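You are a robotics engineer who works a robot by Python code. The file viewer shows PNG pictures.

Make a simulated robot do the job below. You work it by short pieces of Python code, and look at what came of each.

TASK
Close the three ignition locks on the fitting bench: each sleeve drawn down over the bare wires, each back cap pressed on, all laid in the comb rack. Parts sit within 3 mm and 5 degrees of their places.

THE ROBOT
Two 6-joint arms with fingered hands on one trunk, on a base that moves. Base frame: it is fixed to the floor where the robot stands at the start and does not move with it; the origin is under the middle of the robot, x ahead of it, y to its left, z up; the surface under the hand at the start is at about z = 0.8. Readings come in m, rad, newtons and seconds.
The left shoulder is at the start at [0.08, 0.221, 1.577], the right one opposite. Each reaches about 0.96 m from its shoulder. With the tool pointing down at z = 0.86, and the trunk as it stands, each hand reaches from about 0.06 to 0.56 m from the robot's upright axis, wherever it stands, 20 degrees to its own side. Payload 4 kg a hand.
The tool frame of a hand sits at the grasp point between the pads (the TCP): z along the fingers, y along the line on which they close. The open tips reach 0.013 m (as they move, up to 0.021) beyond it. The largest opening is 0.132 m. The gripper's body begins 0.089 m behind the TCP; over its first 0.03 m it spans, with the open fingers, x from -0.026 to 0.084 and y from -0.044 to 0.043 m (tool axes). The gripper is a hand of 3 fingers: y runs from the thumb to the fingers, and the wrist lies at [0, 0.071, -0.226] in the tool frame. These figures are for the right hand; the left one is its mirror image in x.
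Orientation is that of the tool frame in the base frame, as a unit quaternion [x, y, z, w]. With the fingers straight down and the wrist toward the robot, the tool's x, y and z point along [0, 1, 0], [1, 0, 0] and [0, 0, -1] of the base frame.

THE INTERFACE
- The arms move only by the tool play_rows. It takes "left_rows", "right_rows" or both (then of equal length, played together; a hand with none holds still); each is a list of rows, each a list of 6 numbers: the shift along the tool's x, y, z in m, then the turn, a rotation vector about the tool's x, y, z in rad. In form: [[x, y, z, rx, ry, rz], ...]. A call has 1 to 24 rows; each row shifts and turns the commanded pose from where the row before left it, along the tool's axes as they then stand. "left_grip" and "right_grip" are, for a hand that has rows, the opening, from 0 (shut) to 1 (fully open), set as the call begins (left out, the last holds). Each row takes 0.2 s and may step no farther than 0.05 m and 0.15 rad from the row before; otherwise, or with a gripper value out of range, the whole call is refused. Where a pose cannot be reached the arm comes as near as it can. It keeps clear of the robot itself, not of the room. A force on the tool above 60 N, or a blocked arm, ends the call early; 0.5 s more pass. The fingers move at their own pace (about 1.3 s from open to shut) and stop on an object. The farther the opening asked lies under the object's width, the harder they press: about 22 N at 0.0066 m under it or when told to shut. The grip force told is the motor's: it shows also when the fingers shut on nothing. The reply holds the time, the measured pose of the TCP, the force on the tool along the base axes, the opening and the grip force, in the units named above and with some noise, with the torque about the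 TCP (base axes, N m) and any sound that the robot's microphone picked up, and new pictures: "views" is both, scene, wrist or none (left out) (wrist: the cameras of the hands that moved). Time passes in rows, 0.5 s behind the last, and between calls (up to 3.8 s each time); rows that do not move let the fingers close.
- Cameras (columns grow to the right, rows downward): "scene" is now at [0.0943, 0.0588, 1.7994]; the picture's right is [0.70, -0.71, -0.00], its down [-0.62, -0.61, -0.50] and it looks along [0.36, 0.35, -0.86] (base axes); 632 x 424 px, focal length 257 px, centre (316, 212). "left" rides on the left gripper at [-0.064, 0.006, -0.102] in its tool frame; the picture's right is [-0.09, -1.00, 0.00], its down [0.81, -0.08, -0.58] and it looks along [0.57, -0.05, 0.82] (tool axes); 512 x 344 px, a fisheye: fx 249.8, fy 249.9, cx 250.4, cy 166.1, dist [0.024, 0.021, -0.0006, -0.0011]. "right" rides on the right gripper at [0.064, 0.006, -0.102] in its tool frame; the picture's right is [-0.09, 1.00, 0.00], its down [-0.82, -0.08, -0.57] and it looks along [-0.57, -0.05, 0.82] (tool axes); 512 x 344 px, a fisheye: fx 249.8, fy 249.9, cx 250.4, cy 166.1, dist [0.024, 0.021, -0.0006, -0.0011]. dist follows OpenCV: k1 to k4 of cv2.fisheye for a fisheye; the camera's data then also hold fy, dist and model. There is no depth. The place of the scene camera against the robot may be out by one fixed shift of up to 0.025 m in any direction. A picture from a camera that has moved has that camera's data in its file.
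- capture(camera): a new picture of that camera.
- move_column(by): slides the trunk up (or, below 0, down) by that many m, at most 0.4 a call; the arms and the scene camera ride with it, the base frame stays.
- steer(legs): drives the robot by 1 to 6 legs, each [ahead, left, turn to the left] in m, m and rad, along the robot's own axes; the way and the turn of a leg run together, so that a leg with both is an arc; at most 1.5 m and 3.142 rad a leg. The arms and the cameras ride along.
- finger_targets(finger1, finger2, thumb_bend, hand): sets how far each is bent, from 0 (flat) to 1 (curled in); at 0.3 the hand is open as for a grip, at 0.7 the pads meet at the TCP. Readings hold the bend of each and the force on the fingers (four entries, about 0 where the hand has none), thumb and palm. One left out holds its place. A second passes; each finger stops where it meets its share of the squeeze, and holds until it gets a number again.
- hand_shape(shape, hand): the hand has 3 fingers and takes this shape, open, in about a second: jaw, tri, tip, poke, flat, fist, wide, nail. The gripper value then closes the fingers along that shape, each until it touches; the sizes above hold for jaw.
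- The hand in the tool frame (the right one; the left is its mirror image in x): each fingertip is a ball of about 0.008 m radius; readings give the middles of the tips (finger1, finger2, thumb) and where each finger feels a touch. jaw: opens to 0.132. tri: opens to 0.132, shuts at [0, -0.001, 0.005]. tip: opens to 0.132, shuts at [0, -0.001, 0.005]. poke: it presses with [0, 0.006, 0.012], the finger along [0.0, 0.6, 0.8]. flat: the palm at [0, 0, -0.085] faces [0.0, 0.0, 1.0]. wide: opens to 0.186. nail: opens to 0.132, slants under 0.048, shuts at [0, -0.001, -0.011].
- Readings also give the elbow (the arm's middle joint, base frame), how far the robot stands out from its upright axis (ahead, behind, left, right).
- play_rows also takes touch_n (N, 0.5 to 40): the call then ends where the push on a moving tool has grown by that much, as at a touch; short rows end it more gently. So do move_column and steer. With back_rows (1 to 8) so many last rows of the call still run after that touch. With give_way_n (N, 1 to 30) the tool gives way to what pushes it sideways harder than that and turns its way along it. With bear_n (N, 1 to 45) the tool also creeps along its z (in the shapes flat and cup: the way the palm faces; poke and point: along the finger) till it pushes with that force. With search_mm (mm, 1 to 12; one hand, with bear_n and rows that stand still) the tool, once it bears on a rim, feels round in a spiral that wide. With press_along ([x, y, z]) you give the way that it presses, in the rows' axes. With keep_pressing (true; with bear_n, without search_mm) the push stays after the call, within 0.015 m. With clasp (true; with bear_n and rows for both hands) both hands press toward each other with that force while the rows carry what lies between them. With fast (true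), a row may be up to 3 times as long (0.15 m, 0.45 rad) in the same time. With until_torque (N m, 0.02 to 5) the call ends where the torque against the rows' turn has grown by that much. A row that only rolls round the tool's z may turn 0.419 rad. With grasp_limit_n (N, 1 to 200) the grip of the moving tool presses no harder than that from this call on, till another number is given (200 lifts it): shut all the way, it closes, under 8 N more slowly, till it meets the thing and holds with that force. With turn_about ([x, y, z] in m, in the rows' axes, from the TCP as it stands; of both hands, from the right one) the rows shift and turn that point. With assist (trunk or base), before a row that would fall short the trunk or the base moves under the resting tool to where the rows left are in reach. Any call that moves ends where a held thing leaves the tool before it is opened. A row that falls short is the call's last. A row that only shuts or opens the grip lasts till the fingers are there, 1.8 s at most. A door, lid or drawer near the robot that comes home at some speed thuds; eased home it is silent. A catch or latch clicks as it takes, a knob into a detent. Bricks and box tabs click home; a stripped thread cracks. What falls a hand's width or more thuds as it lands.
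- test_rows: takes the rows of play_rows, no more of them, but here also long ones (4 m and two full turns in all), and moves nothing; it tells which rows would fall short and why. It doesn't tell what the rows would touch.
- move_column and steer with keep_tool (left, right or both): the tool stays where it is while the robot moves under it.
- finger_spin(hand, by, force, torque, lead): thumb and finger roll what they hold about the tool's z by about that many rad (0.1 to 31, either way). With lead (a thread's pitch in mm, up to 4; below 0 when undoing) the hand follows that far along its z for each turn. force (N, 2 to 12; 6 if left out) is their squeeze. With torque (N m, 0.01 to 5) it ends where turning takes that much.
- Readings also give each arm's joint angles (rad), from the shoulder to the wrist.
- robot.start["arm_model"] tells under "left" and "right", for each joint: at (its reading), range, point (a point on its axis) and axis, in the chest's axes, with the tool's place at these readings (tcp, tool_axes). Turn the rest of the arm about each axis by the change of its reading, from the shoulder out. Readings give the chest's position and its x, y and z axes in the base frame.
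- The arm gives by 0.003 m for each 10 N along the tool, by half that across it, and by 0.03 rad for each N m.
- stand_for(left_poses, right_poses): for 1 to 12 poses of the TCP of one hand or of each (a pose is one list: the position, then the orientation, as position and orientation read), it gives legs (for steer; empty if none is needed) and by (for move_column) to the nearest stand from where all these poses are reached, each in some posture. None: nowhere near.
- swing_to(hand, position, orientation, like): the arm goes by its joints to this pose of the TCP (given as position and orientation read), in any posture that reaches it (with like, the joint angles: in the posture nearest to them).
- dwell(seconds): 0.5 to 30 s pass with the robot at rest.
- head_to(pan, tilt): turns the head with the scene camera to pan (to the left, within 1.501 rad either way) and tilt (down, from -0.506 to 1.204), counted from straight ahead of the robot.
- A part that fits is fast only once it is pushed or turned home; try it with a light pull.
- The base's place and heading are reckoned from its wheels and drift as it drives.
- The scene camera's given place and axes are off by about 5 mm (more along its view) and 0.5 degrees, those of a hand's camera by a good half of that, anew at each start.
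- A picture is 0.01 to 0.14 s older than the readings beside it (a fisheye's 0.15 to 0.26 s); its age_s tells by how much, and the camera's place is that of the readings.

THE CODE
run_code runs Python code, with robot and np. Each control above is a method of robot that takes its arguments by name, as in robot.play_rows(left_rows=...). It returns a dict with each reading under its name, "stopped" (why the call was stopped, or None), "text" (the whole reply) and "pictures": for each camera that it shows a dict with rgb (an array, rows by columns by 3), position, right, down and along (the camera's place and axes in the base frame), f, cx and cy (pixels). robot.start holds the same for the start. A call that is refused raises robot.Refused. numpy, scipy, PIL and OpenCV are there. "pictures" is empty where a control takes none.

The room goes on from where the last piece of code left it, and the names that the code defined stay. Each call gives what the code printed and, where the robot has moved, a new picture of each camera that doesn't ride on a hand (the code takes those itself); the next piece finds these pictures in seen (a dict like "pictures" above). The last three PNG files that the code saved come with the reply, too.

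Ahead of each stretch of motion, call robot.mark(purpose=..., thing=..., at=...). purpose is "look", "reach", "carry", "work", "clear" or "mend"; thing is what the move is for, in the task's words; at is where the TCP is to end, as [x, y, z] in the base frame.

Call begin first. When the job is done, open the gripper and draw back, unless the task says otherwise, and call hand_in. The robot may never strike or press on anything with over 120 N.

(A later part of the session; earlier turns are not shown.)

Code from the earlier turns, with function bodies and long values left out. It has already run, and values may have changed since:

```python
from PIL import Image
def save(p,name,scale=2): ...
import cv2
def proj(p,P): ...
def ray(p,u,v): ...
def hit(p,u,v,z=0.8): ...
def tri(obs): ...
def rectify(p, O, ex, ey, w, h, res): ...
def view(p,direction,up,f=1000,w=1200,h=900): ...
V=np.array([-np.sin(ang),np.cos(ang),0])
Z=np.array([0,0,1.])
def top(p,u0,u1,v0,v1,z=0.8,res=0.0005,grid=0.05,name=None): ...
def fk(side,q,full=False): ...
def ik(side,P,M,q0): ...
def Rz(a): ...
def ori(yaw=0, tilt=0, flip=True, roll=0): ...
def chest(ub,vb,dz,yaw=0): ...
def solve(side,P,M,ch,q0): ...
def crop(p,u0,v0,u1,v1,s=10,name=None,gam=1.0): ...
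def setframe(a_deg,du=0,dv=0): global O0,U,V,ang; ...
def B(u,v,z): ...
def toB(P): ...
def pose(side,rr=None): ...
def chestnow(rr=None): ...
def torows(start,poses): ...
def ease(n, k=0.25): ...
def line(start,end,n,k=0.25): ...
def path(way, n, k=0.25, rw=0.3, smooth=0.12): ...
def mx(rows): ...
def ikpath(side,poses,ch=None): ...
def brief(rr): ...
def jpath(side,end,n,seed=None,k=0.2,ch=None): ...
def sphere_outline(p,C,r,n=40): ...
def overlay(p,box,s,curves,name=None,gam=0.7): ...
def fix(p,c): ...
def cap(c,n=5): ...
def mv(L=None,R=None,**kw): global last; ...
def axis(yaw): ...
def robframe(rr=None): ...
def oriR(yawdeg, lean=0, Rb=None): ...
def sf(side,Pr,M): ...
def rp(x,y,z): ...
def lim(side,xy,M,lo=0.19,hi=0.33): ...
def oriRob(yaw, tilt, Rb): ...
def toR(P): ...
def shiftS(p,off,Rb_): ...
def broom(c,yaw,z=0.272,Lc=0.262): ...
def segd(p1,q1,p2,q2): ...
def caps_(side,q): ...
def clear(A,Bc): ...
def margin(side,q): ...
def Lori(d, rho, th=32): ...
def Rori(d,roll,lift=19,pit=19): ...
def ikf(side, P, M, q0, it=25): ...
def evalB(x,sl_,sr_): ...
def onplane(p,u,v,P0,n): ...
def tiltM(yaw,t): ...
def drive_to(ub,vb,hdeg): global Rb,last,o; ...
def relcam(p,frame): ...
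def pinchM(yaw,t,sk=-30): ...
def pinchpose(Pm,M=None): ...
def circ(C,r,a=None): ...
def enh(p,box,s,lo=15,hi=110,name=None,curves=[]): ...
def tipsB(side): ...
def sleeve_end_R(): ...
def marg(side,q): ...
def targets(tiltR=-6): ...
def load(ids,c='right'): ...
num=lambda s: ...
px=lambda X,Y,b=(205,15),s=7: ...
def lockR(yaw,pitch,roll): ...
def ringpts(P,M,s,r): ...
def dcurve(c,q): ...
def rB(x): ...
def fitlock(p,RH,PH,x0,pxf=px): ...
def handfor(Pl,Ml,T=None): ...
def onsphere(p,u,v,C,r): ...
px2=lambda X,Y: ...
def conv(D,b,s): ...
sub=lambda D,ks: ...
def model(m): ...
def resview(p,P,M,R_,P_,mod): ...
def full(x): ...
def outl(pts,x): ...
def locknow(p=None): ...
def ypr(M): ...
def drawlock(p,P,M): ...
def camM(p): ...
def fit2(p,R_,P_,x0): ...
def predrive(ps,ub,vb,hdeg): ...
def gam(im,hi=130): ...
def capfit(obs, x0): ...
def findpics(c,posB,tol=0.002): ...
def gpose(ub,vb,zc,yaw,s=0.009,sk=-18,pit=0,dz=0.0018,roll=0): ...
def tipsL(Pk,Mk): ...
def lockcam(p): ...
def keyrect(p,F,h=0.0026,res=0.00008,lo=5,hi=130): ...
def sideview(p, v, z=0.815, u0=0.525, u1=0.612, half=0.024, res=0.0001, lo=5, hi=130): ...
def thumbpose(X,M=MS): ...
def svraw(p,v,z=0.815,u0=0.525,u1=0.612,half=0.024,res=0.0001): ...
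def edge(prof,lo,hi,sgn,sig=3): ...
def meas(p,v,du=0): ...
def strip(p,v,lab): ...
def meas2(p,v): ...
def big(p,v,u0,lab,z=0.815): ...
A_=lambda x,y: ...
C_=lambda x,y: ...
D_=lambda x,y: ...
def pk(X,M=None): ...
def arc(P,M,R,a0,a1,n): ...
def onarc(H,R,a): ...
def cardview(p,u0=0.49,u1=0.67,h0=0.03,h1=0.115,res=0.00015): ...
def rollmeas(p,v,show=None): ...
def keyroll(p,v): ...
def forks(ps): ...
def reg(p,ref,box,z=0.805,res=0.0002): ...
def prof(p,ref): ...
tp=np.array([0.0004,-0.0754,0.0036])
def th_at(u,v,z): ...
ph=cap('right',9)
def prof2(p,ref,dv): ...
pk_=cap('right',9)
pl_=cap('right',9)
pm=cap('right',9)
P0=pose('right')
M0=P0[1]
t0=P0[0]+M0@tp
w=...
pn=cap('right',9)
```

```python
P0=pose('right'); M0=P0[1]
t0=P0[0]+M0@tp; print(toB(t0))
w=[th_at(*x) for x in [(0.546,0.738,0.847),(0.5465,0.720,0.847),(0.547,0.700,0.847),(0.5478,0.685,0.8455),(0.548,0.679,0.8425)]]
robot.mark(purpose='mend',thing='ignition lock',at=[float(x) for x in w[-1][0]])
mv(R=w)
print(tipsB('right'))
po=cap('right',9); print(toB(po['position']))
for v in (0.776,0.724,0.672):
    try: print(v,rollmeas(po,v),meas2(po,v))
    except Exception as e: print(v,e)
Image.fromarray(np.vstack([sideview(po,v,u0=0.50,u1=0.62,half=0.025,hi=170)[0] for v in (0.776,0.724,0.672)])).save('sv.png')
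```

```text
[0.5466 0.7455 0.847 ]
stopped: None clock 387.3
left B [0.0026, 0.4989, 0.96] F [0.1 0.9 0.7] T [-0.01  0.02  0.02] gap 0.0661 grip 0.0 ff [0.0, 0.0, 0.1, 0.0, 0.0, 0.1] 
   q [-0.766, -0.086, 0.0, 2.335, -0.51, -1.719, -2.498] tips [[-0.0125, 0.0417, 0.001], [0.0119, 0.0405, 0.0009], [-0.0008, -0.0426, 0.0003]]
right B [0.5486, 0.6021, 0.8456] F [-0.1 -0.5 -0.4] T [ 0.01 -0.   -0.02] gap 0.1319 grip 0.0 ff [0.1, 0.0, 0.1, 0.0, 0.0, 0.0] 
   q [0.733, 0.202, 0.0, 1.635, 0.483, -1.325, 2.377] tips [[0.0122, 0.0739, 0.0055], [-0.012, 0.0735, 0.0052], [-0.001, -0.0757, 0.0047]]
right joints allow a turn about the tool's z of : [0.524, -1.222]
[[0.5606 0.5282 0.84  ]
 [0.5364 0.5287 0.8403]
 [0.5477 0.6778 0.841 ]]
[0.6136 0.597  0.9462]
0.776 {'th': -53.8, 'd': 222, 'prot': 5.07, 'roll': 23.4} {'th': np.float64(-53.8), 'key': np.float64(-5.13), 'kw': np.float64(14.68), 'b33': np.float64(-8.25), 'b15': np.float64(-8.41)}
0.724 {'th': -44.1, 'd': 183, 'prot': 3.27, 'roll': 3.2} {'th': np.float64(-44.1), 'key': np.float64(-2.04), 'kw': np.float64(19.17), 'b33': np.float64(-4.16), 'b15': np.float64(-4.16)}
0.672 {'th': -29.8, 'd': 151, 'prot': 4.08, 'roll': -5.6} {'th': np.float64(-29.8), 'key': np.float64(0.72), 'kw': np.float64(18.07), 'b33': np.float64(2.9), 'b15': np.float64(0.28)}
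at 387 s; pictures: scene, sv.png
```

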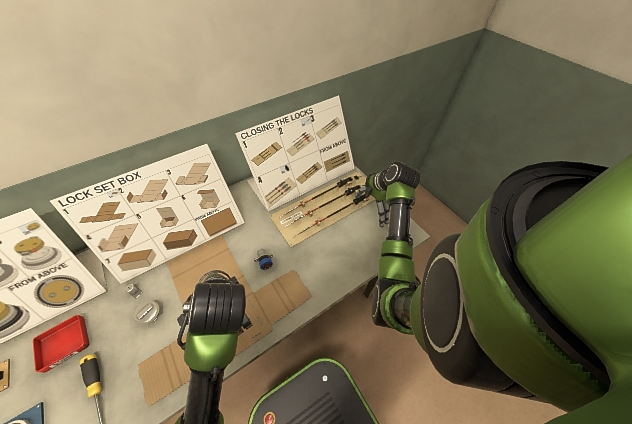

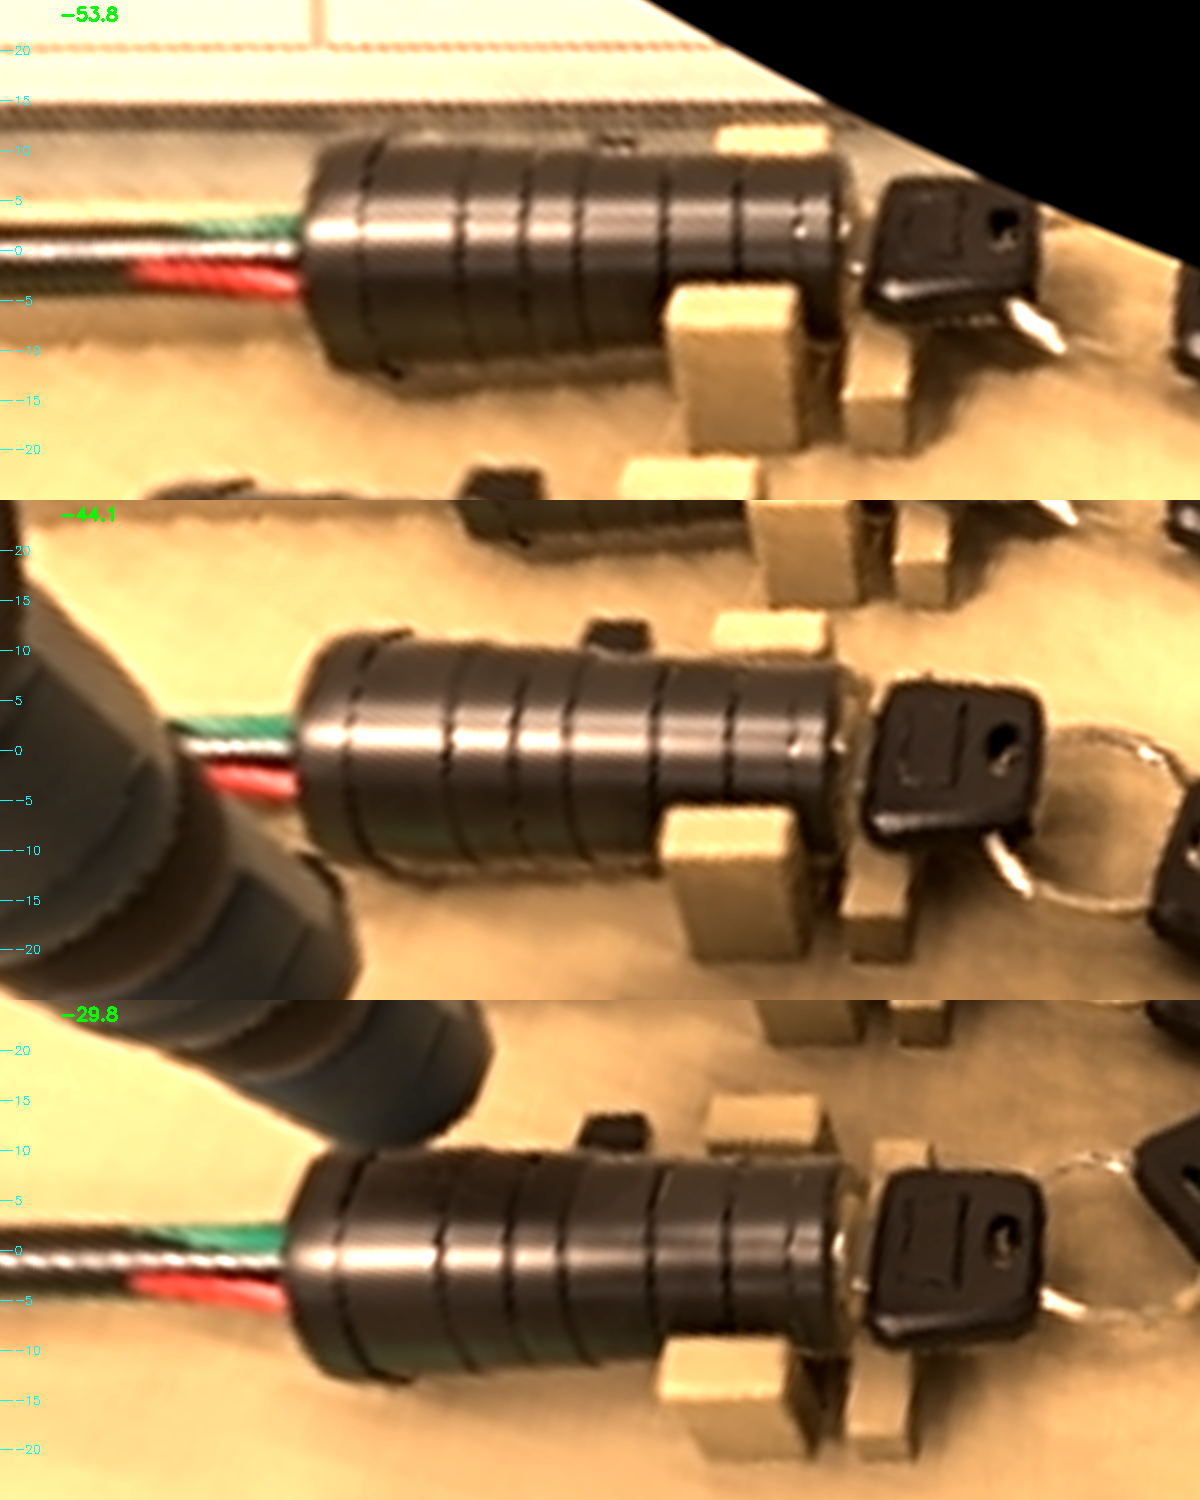

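```python
P0=pose('right'); M0=P0[1]
t0=P0[0]+M0@tp; print(toB(t0)); v0=toB(t0)[1]
w=[th_at(u,v0+dv*1e-3,z) for u,dv,z in [(0.548,0,0.8395),(0.548,0,0.8368),(0.548,-0.7,0.8354),(0.5482,-2.4,0.8351),(0.5484,-4.3,0.8351),(0.5486,-6.2,0.8350),(0.5488,-7.8,0.8349),(0.5489,-8.7,0.8349)]]
robot.mark(purpose='mend',thing='ignition lock',at=[float(x) for x in w[-1][0]])
mv(R=w)
print(tipsB('right'))
pp=cap('right',9); print(toB(pp['position']))
print(rollmeas(pp,0.672),meas2(pp,0.672)); print(rollmeas(pp,0.724))
print(prof2(pp,po,-0.052))
Image.fromarray(np.vstack([sideview(p,v,u0=0.50,u1=0.62,half=0.025,hi=170)[0] for p,v in ((po,0.672),(pp,0.672),(pm,0.776))])).save('sv.png')
```

```text
[0.5491 0.6775 0.8421]
stopped: None clock 389.2
left B [0.0024, 0.4988, 0.96] F [-0.2 -0.6  0.7] T [-0.02  0.01  0.  ] gap 0.0661 grip 0.0 ff [0.0, 0.0, 0.1, 0.1, 0.0, 0.0] 
   q [-0.766, -0.086, 0.0, 2.335, -0.51, -1.719, -2.498] tips [[-0.0125, 0.0417, 0.001], [0.0119, 0.0405, 0.0009], [-0.0008, -0.0426, 0.0003]]
right B [0.5481, 0.5948, 0.8384] F [0.5 1.5 1.7] T [0.14 0.02 0.03] gap 0.131 grip 0.0 ff [0.1, 0.0, 0.1, 0.1, 2.0, 0.0] 
   q [0.747, 0.185, 0.0, 1.639, 0.494, -1.316, 2.356] tips [[0.0122, 0.0739, 0.0055], [-0.012, 0.0735, 0.0052], [0.0004, -0.076, 0.0037]]
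right_touch : [None, None, [0.0, -0.0752, 0.0103]]
right joints allow a turn about the tool's z of : [0.524, -1.222]
[[0.5603 0.5209 0.8325]
 [0.5361 0.5213 0.8328]
 [0.5485 0.6708 0.8351]]
[0.6145 0.588  0.939 ]
{'th': -34.1, 'd': 150, 'prot': 5.03, 'roll': 5.1} {'th': np.float64(-34.1), 'key': np.float64(-0.55), 'kw': np.float64(18.99), 'b33': np.float64(-1.0), 'b15': np.float64(-2.28)}
{'th': -47.6, 'd': 184, 'prot': 2.56, 'roll': 2.9}
[[-0.17, 0.78], [-1.1, -0.51], [-0.5, -1.65]]
at 389 s; pictures: scene, sv.png
```

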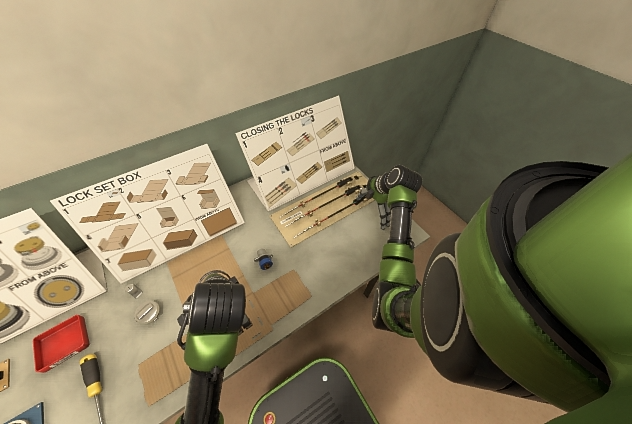

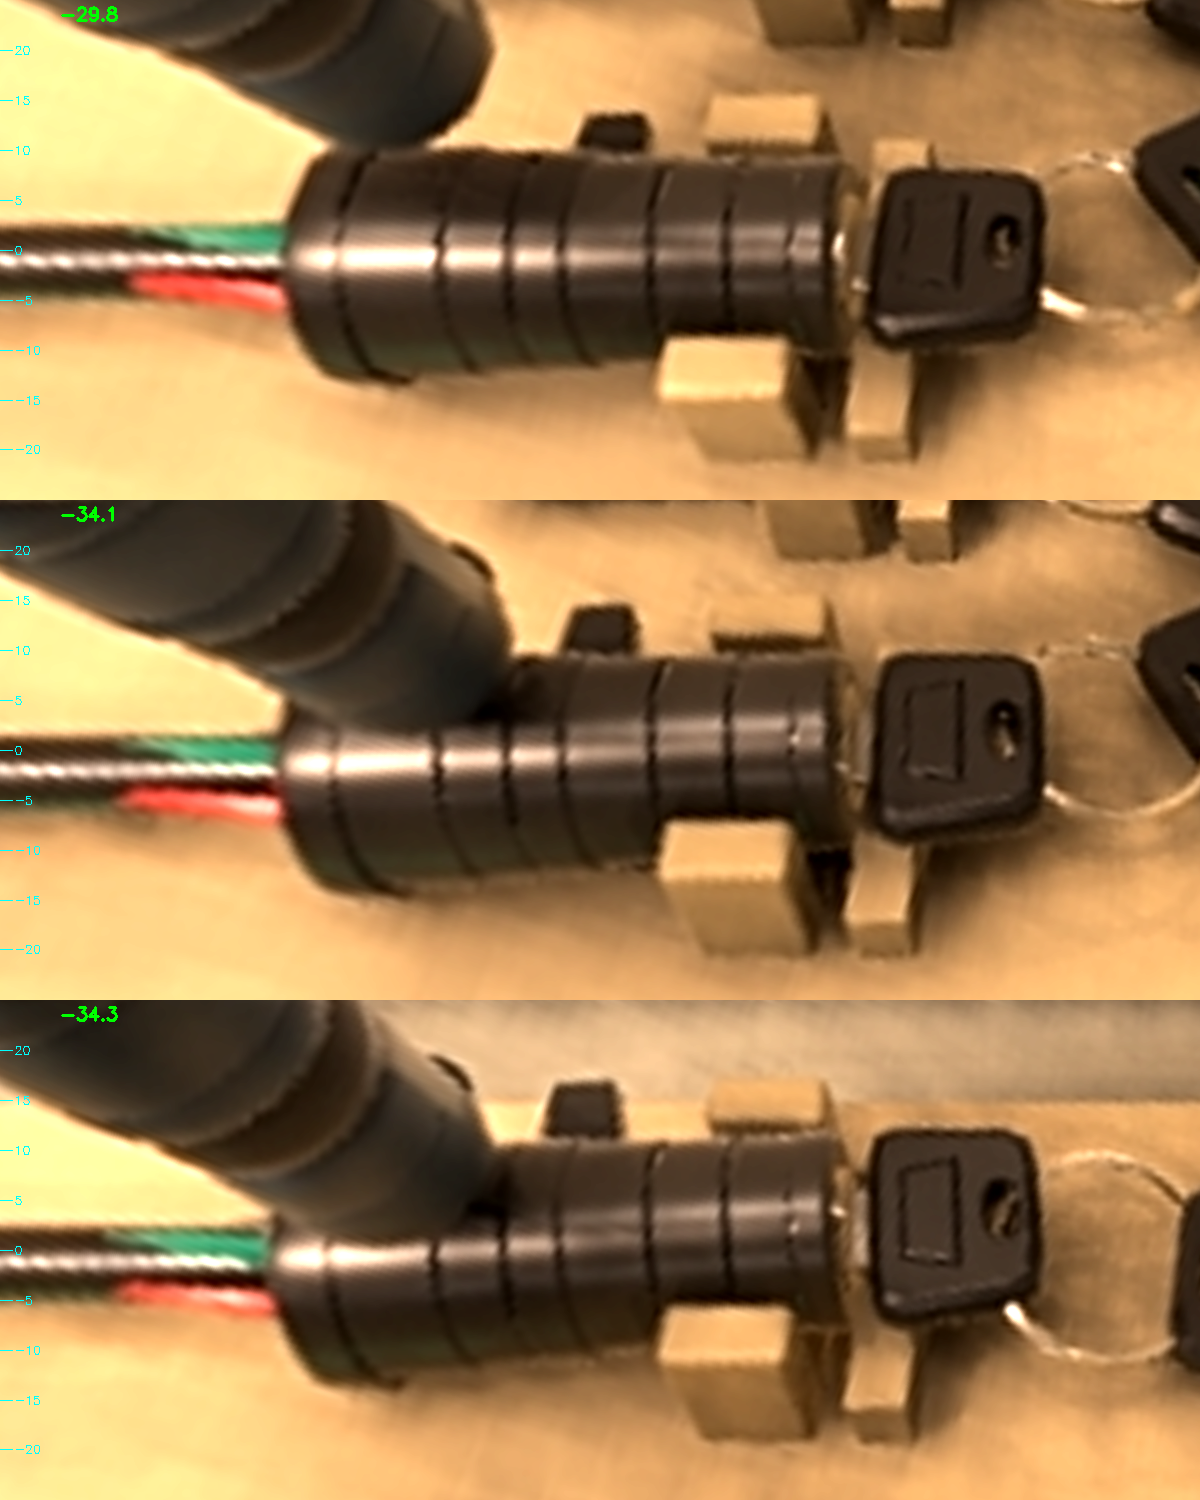

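```python
P0=pose('right'); M0=P0[1]
w=[(P0[0]+a*1e-3*V+b*1e-3*Z,M0) for a,b in ((-0.7,-0.2),(-1.8,-0.35),(-2.7,-0.4))]
robot.mark(purpose='mend',thing='ignition lock',at=[float(x) for x in w[-1][0]])
mv(R=w)
print(tipsB('right'))
pq=cap('right',9); print(toB(pq['position']))
print(rollmeas(pq,0.672),meas2(pq,0.672)); print(rollmeas(pq,0.724))
print(prof2(pq,pp,-0.052))
Image.fromarray(np.vstack([sideview(p,v,u0=0.50,u1=0.62,half=0.025,hi=170)[0] for p,v in ((pp,0.672),(pq,0.672),(pm,0.776))])).save('sv.png')
```

```text
stopped: None clock 390.2
left B [0.0023, 0.4988, 0.9599] F [-0.3  0.4  0.1] T [-0.03  0.01 -0.03] gap 0.0661 grip 0.1 ff [0.0, 0.0, 0.1, 0.0, 0.0, 0.1] 
   q [-0.766, -0.086, 0.0, 2.335, -0.51, -1.719, -2.498] tips [[-0.0125, 0.0417, 0.001], [0.0119, 0.0405, 0.0009], [-0.0008, -0.0426, 0.0003]]
right B [0.5475, 0.5914, 0.8396] F [0.1 1.8 1.8] T [ 0.23 -0.01  0.02] gap 0.1319 grip 0.1 ff [0.0, 0.0, 0.1, 0.0, 2.8, 0.0] 
   q [0.752, 0.178, 0.0, 1.649, 0.497, -1.318, 2.353] tips [[0.0122, 0.0739, 0.0055], [-0.012, 0.0735, 0.0052], [0.0004, -0.076, 0.0037]]
right_touch : [None, None, [0.0004, -0.0759, 0.011]]
right joints allow a turn about the tool's z of : [0.524, -1.222]
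[[0.5597 0.5176 0.8335]
 [0.5355 0.518  0.8337]
 [0.5478 0.6675 0.8366]]
[0.6134 0.5853 0.9396]
{'th': -34.8, 'd': 152, 'prot': 6.08, 'roll': 14.5} {'th': np.float64(-34.8), 'key': np.float64(0.73), 'kw': np.float64(19.64), 'b33': np.float64(-1.11), 'b15': np.float64(-2.61)}
{'th': -48.1, 'd': 186, 'prot': 2.43, 'roll': 2.6}
[[-0.43, 2.05], [-0.21, 0.27], [-0.27, -1.28]]
at 390 s; pictures: scene, sv.png
```

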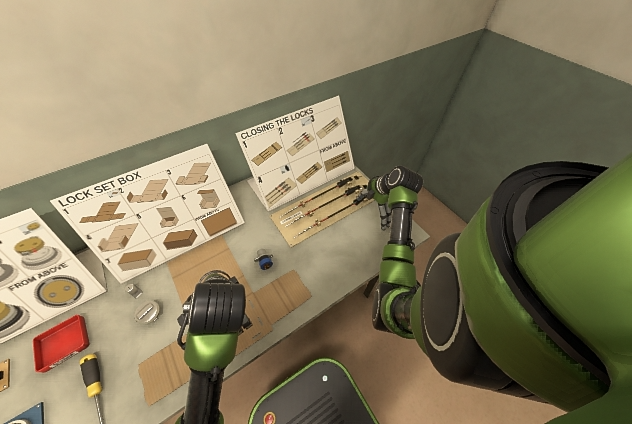

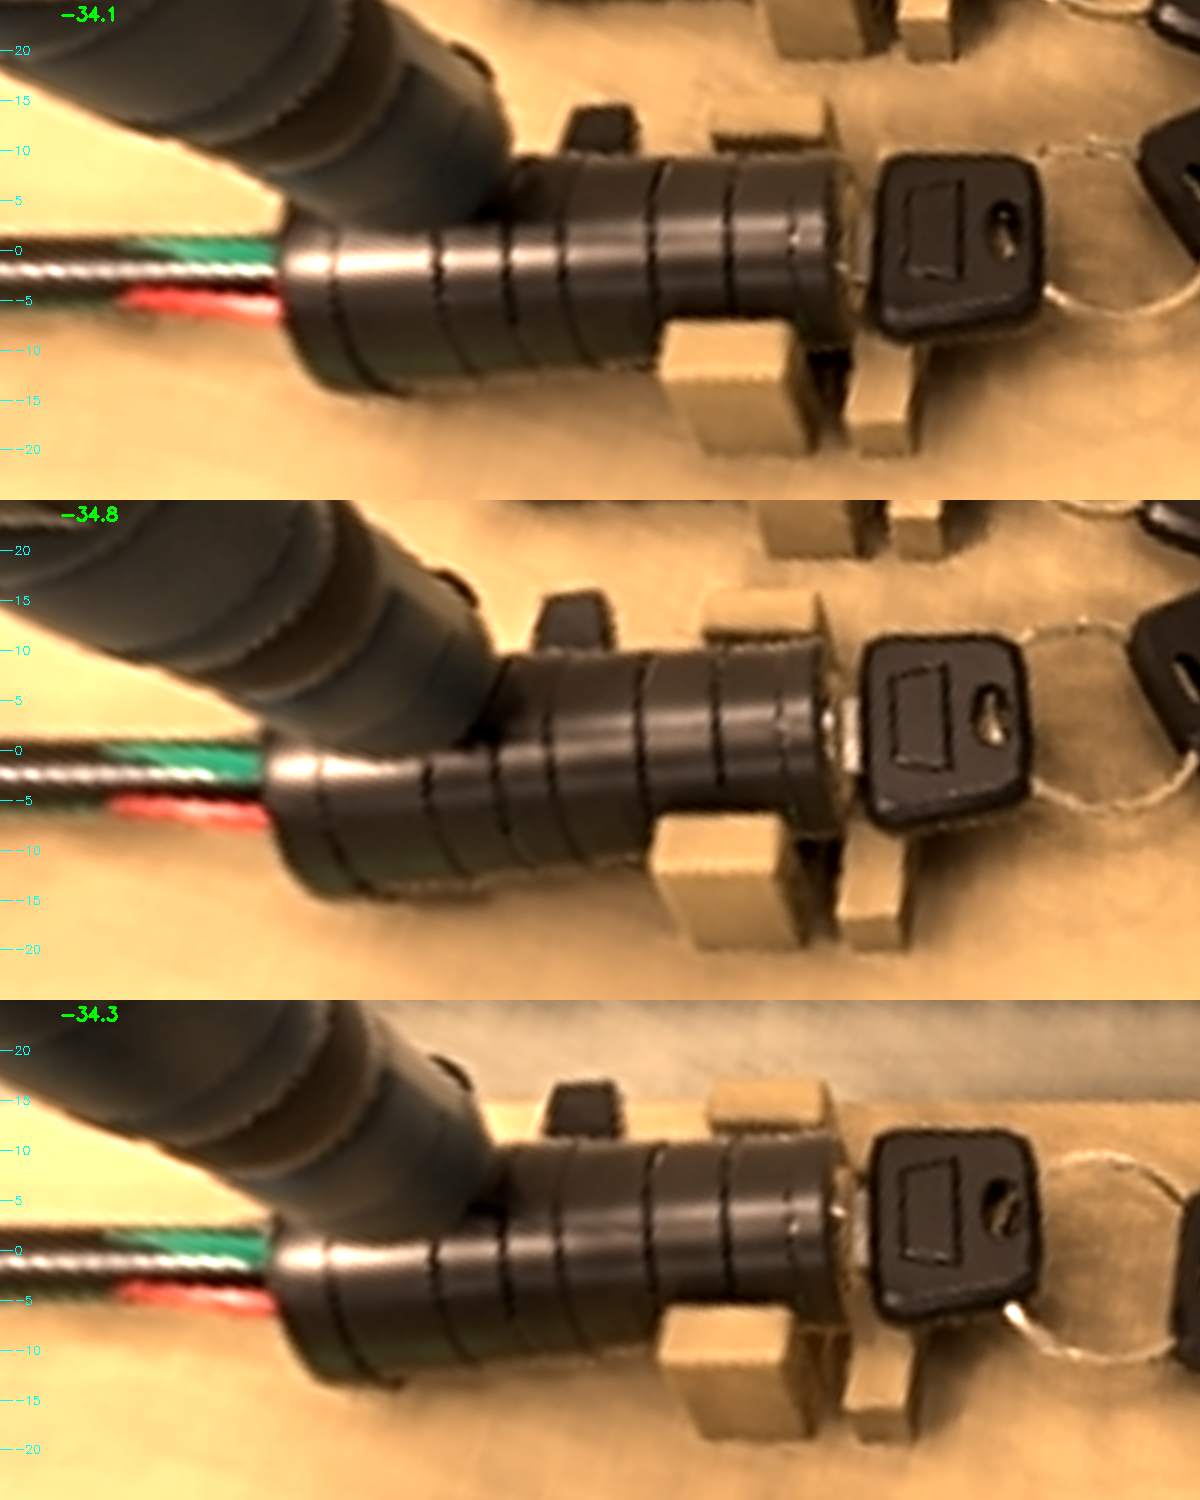

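```python
P0=pose('right'); M0=P0[1]
t0=P0[0]+M0@tp; print(toB(t0))
w=[(P0[0]+0.0012*Z,M0),(P0[0]+0.003*Z,M0),(P0[0]+0.007*Z-0.001*V,M0),(P0[0]+0.013*Z-0.010*V,M0),th_at(0.545,0.644,0.856),th_at(0.544,0.636,0.860)]
robot.mark(purpose='clear',thing='ignition lock',at=[float(x) for x in w[-1][0]])
mv(R=w)
print(tipsB('right'))
ps_=cap('right',9); print(toB(ps_['position']))
for v in (0.776,0.724,0.672):
    try: print(v,rollmeas(ps_,v))
    except Exception as e: print(v,e)
Image.fromarray(np.vstack([sideview(ps_,v,u0=0.50,u1=0.62,half=0.025,hi=170)[0] for v in (0.776,0.724,0.672)])).save('sv.png')
Image.fromarray(cv2.resize(ps_['rgb'],None,fx=2.5,fy=2.5,interpolation=cv2.INTER_CUBIC).astype(np.uint8)).save('r.png')
```

```text
[0.5478 0.6669 0.8367]
stopped: None clock 391.9
left B [0.0026, 0.4988, 0.96] F [-0.   0.8 -0.3] T [-0.01  0.01  0.05] gap 0.0661 grip 0.0 ff [0.1, 0.1, 0.1, 0.0, 0.0, 0.0] 
   q [-0.766, -0.086, 0.0, 2.335, -0.51, -1.719, -2.498] tips [[-0.0125, 0.0417, 0.001], [0.0119, 0.0405, 0.0009], [-0.0008, -0.0426, 0.0003]]
right B [0.5448, 0.5602, 0.8619] F [-0.3  0.  -0.1] T [ 0.02 -0.04 -0.02] gap 0.1314 grip 0.0 ff [0.1, 0.0, 0.0, 0.1, 0.0, 0.0] 
   q [0.796, 0.129, 0.0, 1.778, 0.504, -1.412, 2.356] tips [[0.0122, 0.0739, 0.0055], [-0.012, 0.0735, 0.0052], [-0.0001, -0.0753, 0.0035]]
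right joints allow a turn about the tool's z of : [0.524, -1.047]
[[0.5568 0.4863 0.8561]
 [0.5326 0.4868 0.8564]
 [0.5448 0.6355 0.8587]]
[0.61   0.555  0.9626]
0.776 cannot convert float NaN to integer
0.724 {'th': -48.9, 'd': 224, 'prot': 2.39, 'roll': 2.6}
0.672 {'th': -38.4, 'd': 188, 'prot': 4.09, 'roll': 2.1}
at 392 s; pictures: scene, sv.png, r.png
```

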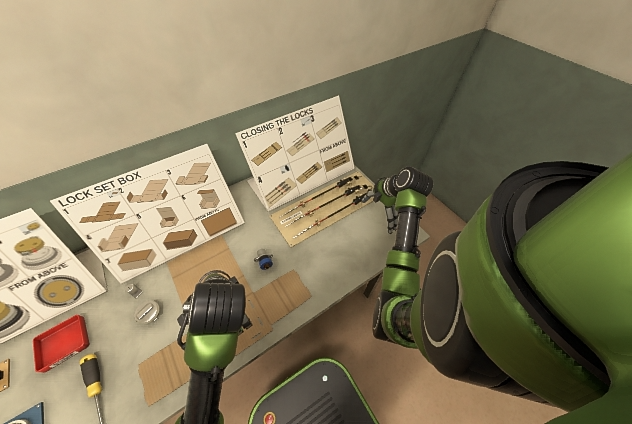

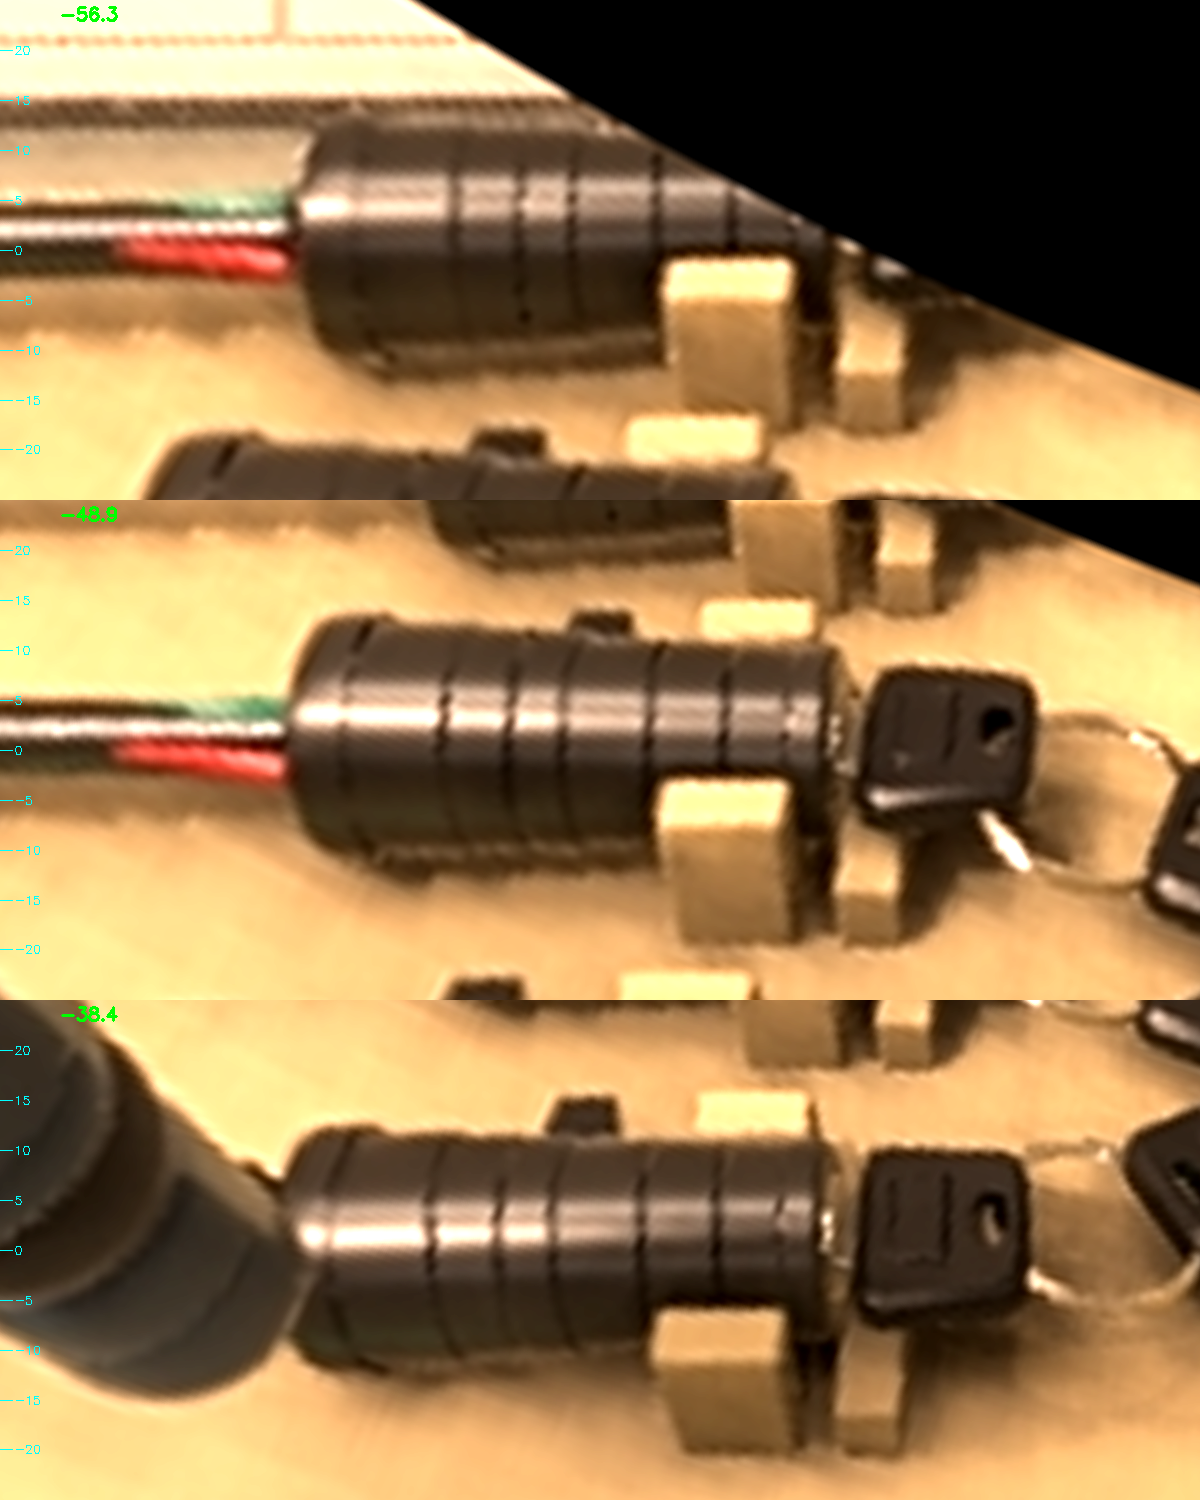

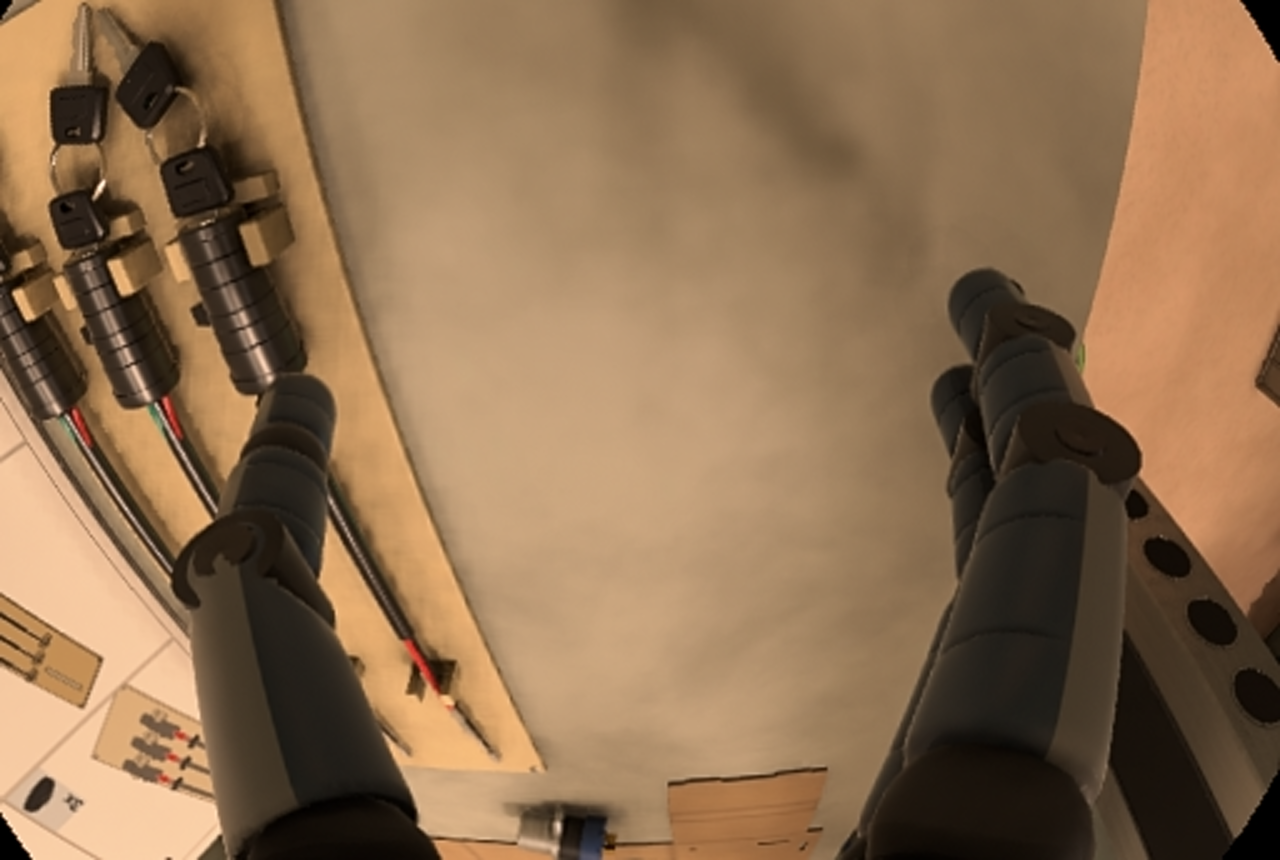

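```python
P0=pose('right')
T=(B(0.535,0.545,0.925),ori(0,0,roll=14))
robot.mark(purpose='clear',thing='ignition lock',at=[float(x) for x in T[0]])
mv(R=line(P0,T,6))
print(tipsB('right'))
last=robot.dwell(seconds=4)
pz=cap('right',11); print(toB(pz['position']))
for v in (0.776,0.724,0.672):
    try: print(v,rollmeas(pz,v))
    except Exception as e: print(v,e)
Image.fromarray(np.vstack([sideview(pz,v,u0=0.50,u1=0.62,half=0.02,hi=170)[0] for v in (0.776,0.724,0.672)])).save('sv.png')
Image.fromarray(cv2.resize(pz['rgb'],None,fx=2.5,fy=2.5,interpolation=cv2.INTER_CUBIC).astype(np.uint8)).save('r.png')
sc=robot.capture(camera='scene'); sc=sc['pictures']['scene'] if 'pictures' in sc else sc
Image.fromarray(cv2.resize(sc['rgb'][80:270,220:420].astype(np.uint8),None,fx=5,fy=5,interpolation=cv2.INTER_CUBIC)).save('s.png')
```

```text
stopped: None clock 393.5
left B [0.0025, 0.4989, 0.96] F [ 0.6 -0.3  0.2] T [-0.01  0.03  0.02] gap 0.0661 grip 0.1 ff [0.0, 0.0, 0.0, 0.0, 0.0, 0.1] 
   q [-0.766, -0.086, 0.0, 2.334, -0.51, -1.719, -2.498] tips [[-0.0125, 0.0417, 0.001], [0.0119, 0.0405, 0.0009], [-0.0008, -0.0426, 0.0003]]
right B [0.5348, 0.5465, 0.9242] F [0.8 0.7 0.2] T [ 0.01 -0.02  0.03] gap 0.1314 grip 0.1 ff [0.1, 0.1, 0.0, 0.0, 0.0, 0.0] 
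   q [0.908, 0.035, 0.0, 2.016, 0.721, -1.422, 2.327] tips [[0.0122, 0.0739, 0.0055], [-0.012, 0.0735, 0.0052], [-0.0001, -0.0753, 0.0035]]
right joints allow a turn about the tool's z of : [0.524, -0.873]
[[0.547  0.476  0.9013]
 [0.5228 0.4763 0.9017]
 [0.5348 0.6205 0.9386]]
[0.6002 0.5166 1.0208]
0.776 {'th': -51.6, 'd': 331, 'prot': 7.2, 'roll': 41.6}
0.724 {'th': -45.2, 'd': 292, 'prot': 3.41, 'roll': 3.6}
0.672 {'th': -37.1, 'd': 258, 'prot': 4.57, 'roll': 2.7}
at 398 s; pictures: scene, sv.png, r.png, s.png
```

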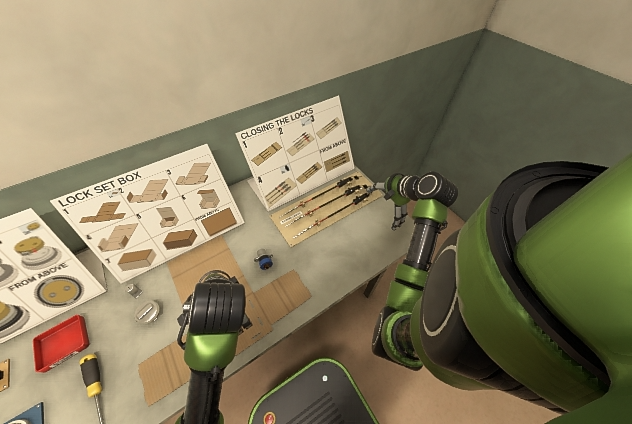

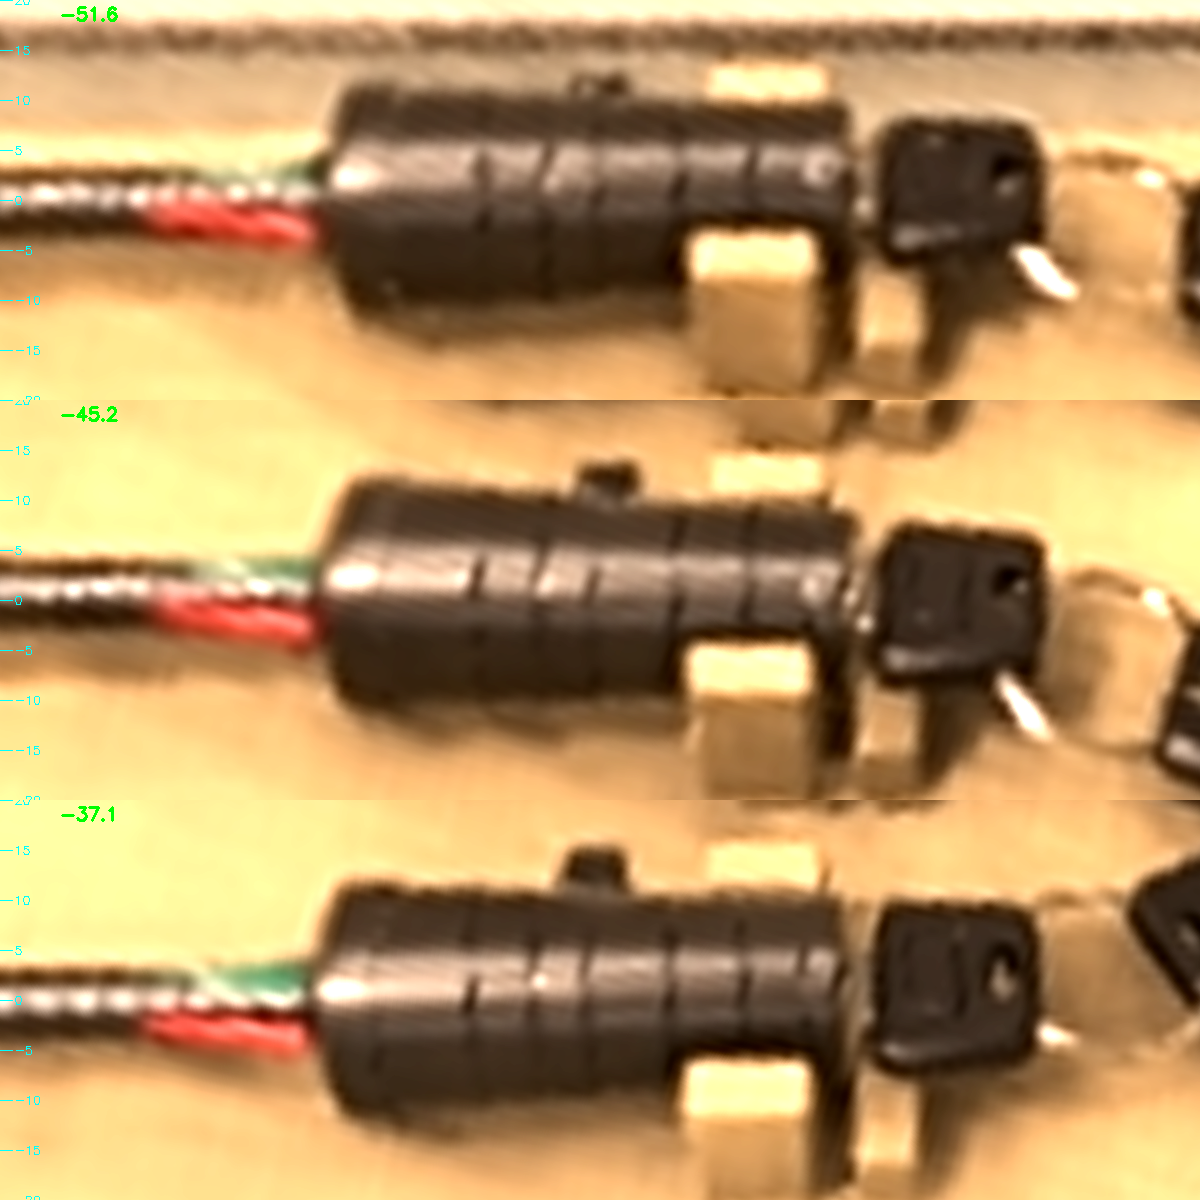

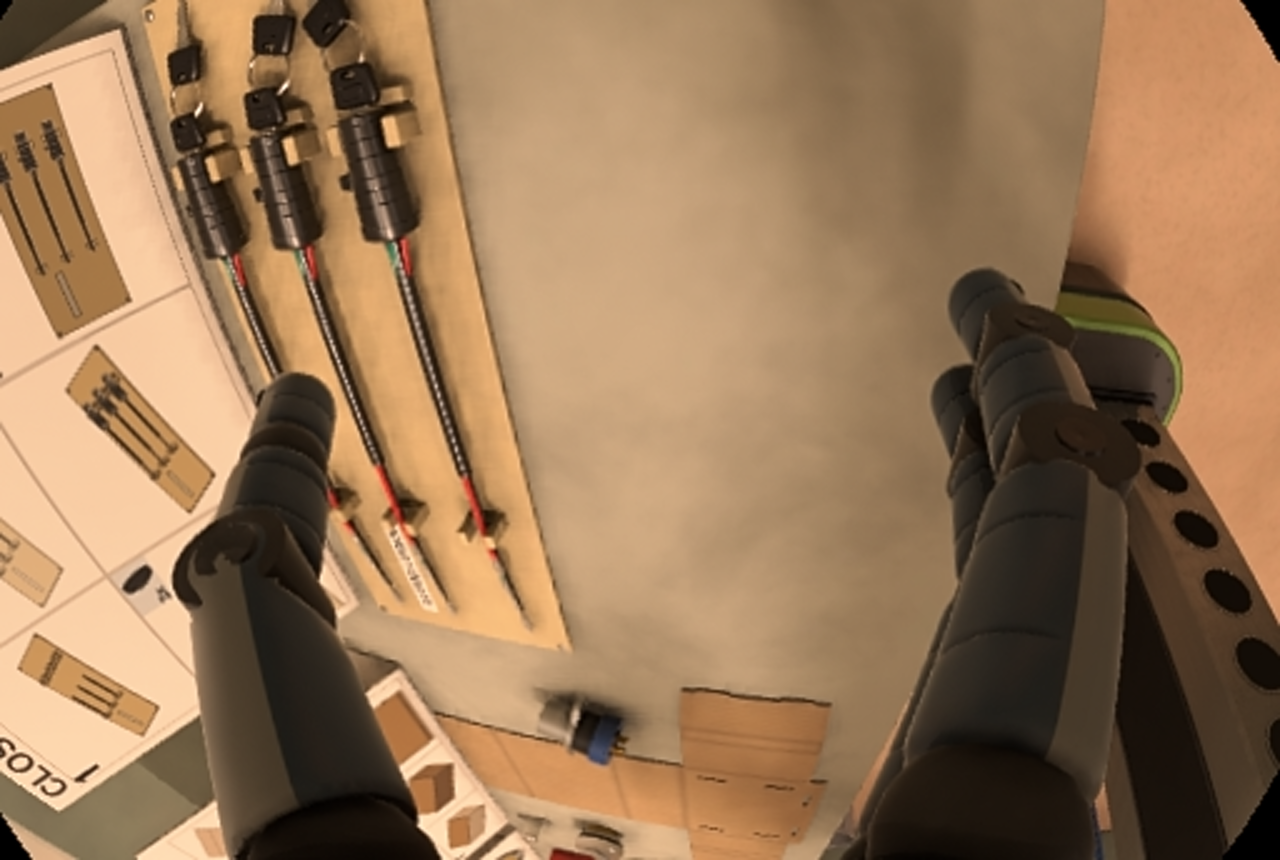

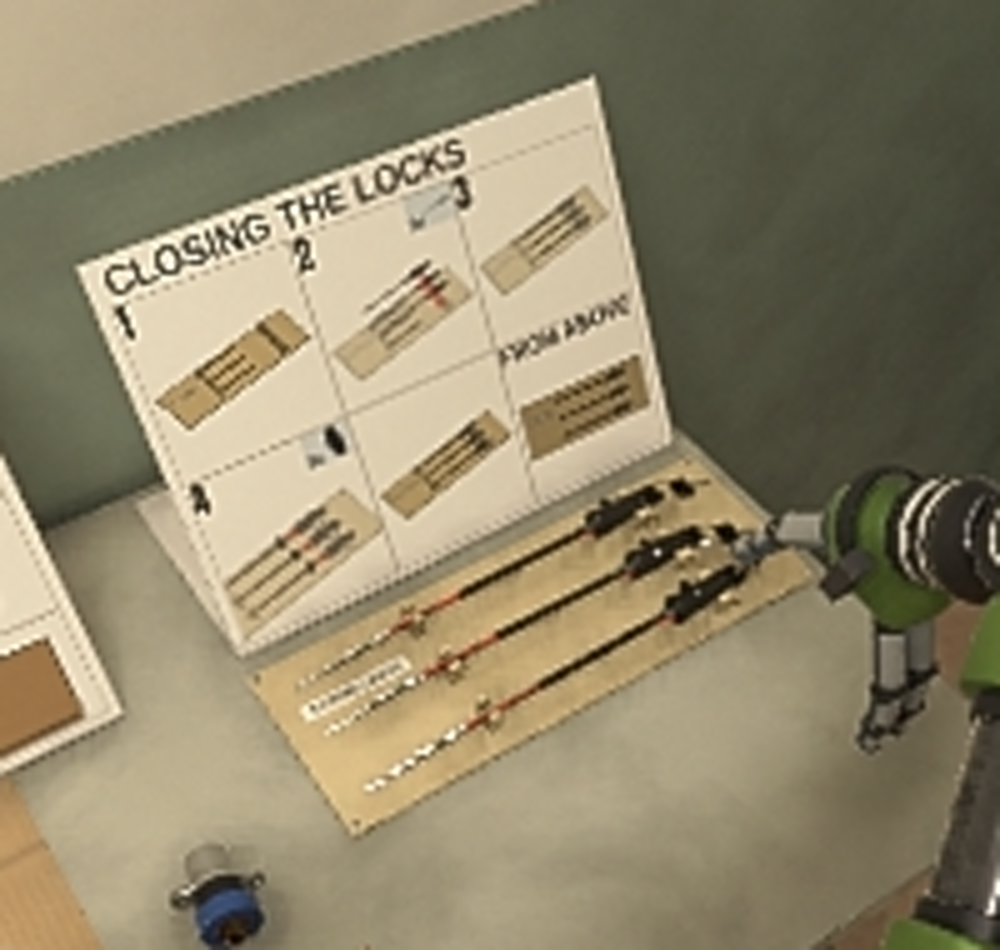

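```python
ims=[cardview(globals()[k],u0=0.49,u1=0.67,h0=0.03,h1=0.115,res=0.00013) for k in ('pr_l2','pr_h2')]
a=top(pn,0.30,0.67,0.64,0.81,z=0.815,res=0.00027,grid=0.02)
W=min(i.shape[1] for i in ims+[a])
Image.fromarray(np.vstack([i[:,:W] for i in ims+[a.astype(np.uint8)]])).save('m.png')
ims=[cardview(globals()[k],u0=0.28,u1=0.67,h0=0.0,h1=0.25,res=0.0003) for k in ('pr_l2','pH4')]
Image.fromarray(np.vstack(ims)).save('k.png')
```

```text
at 398 s; pictures: m.png, k.png
```

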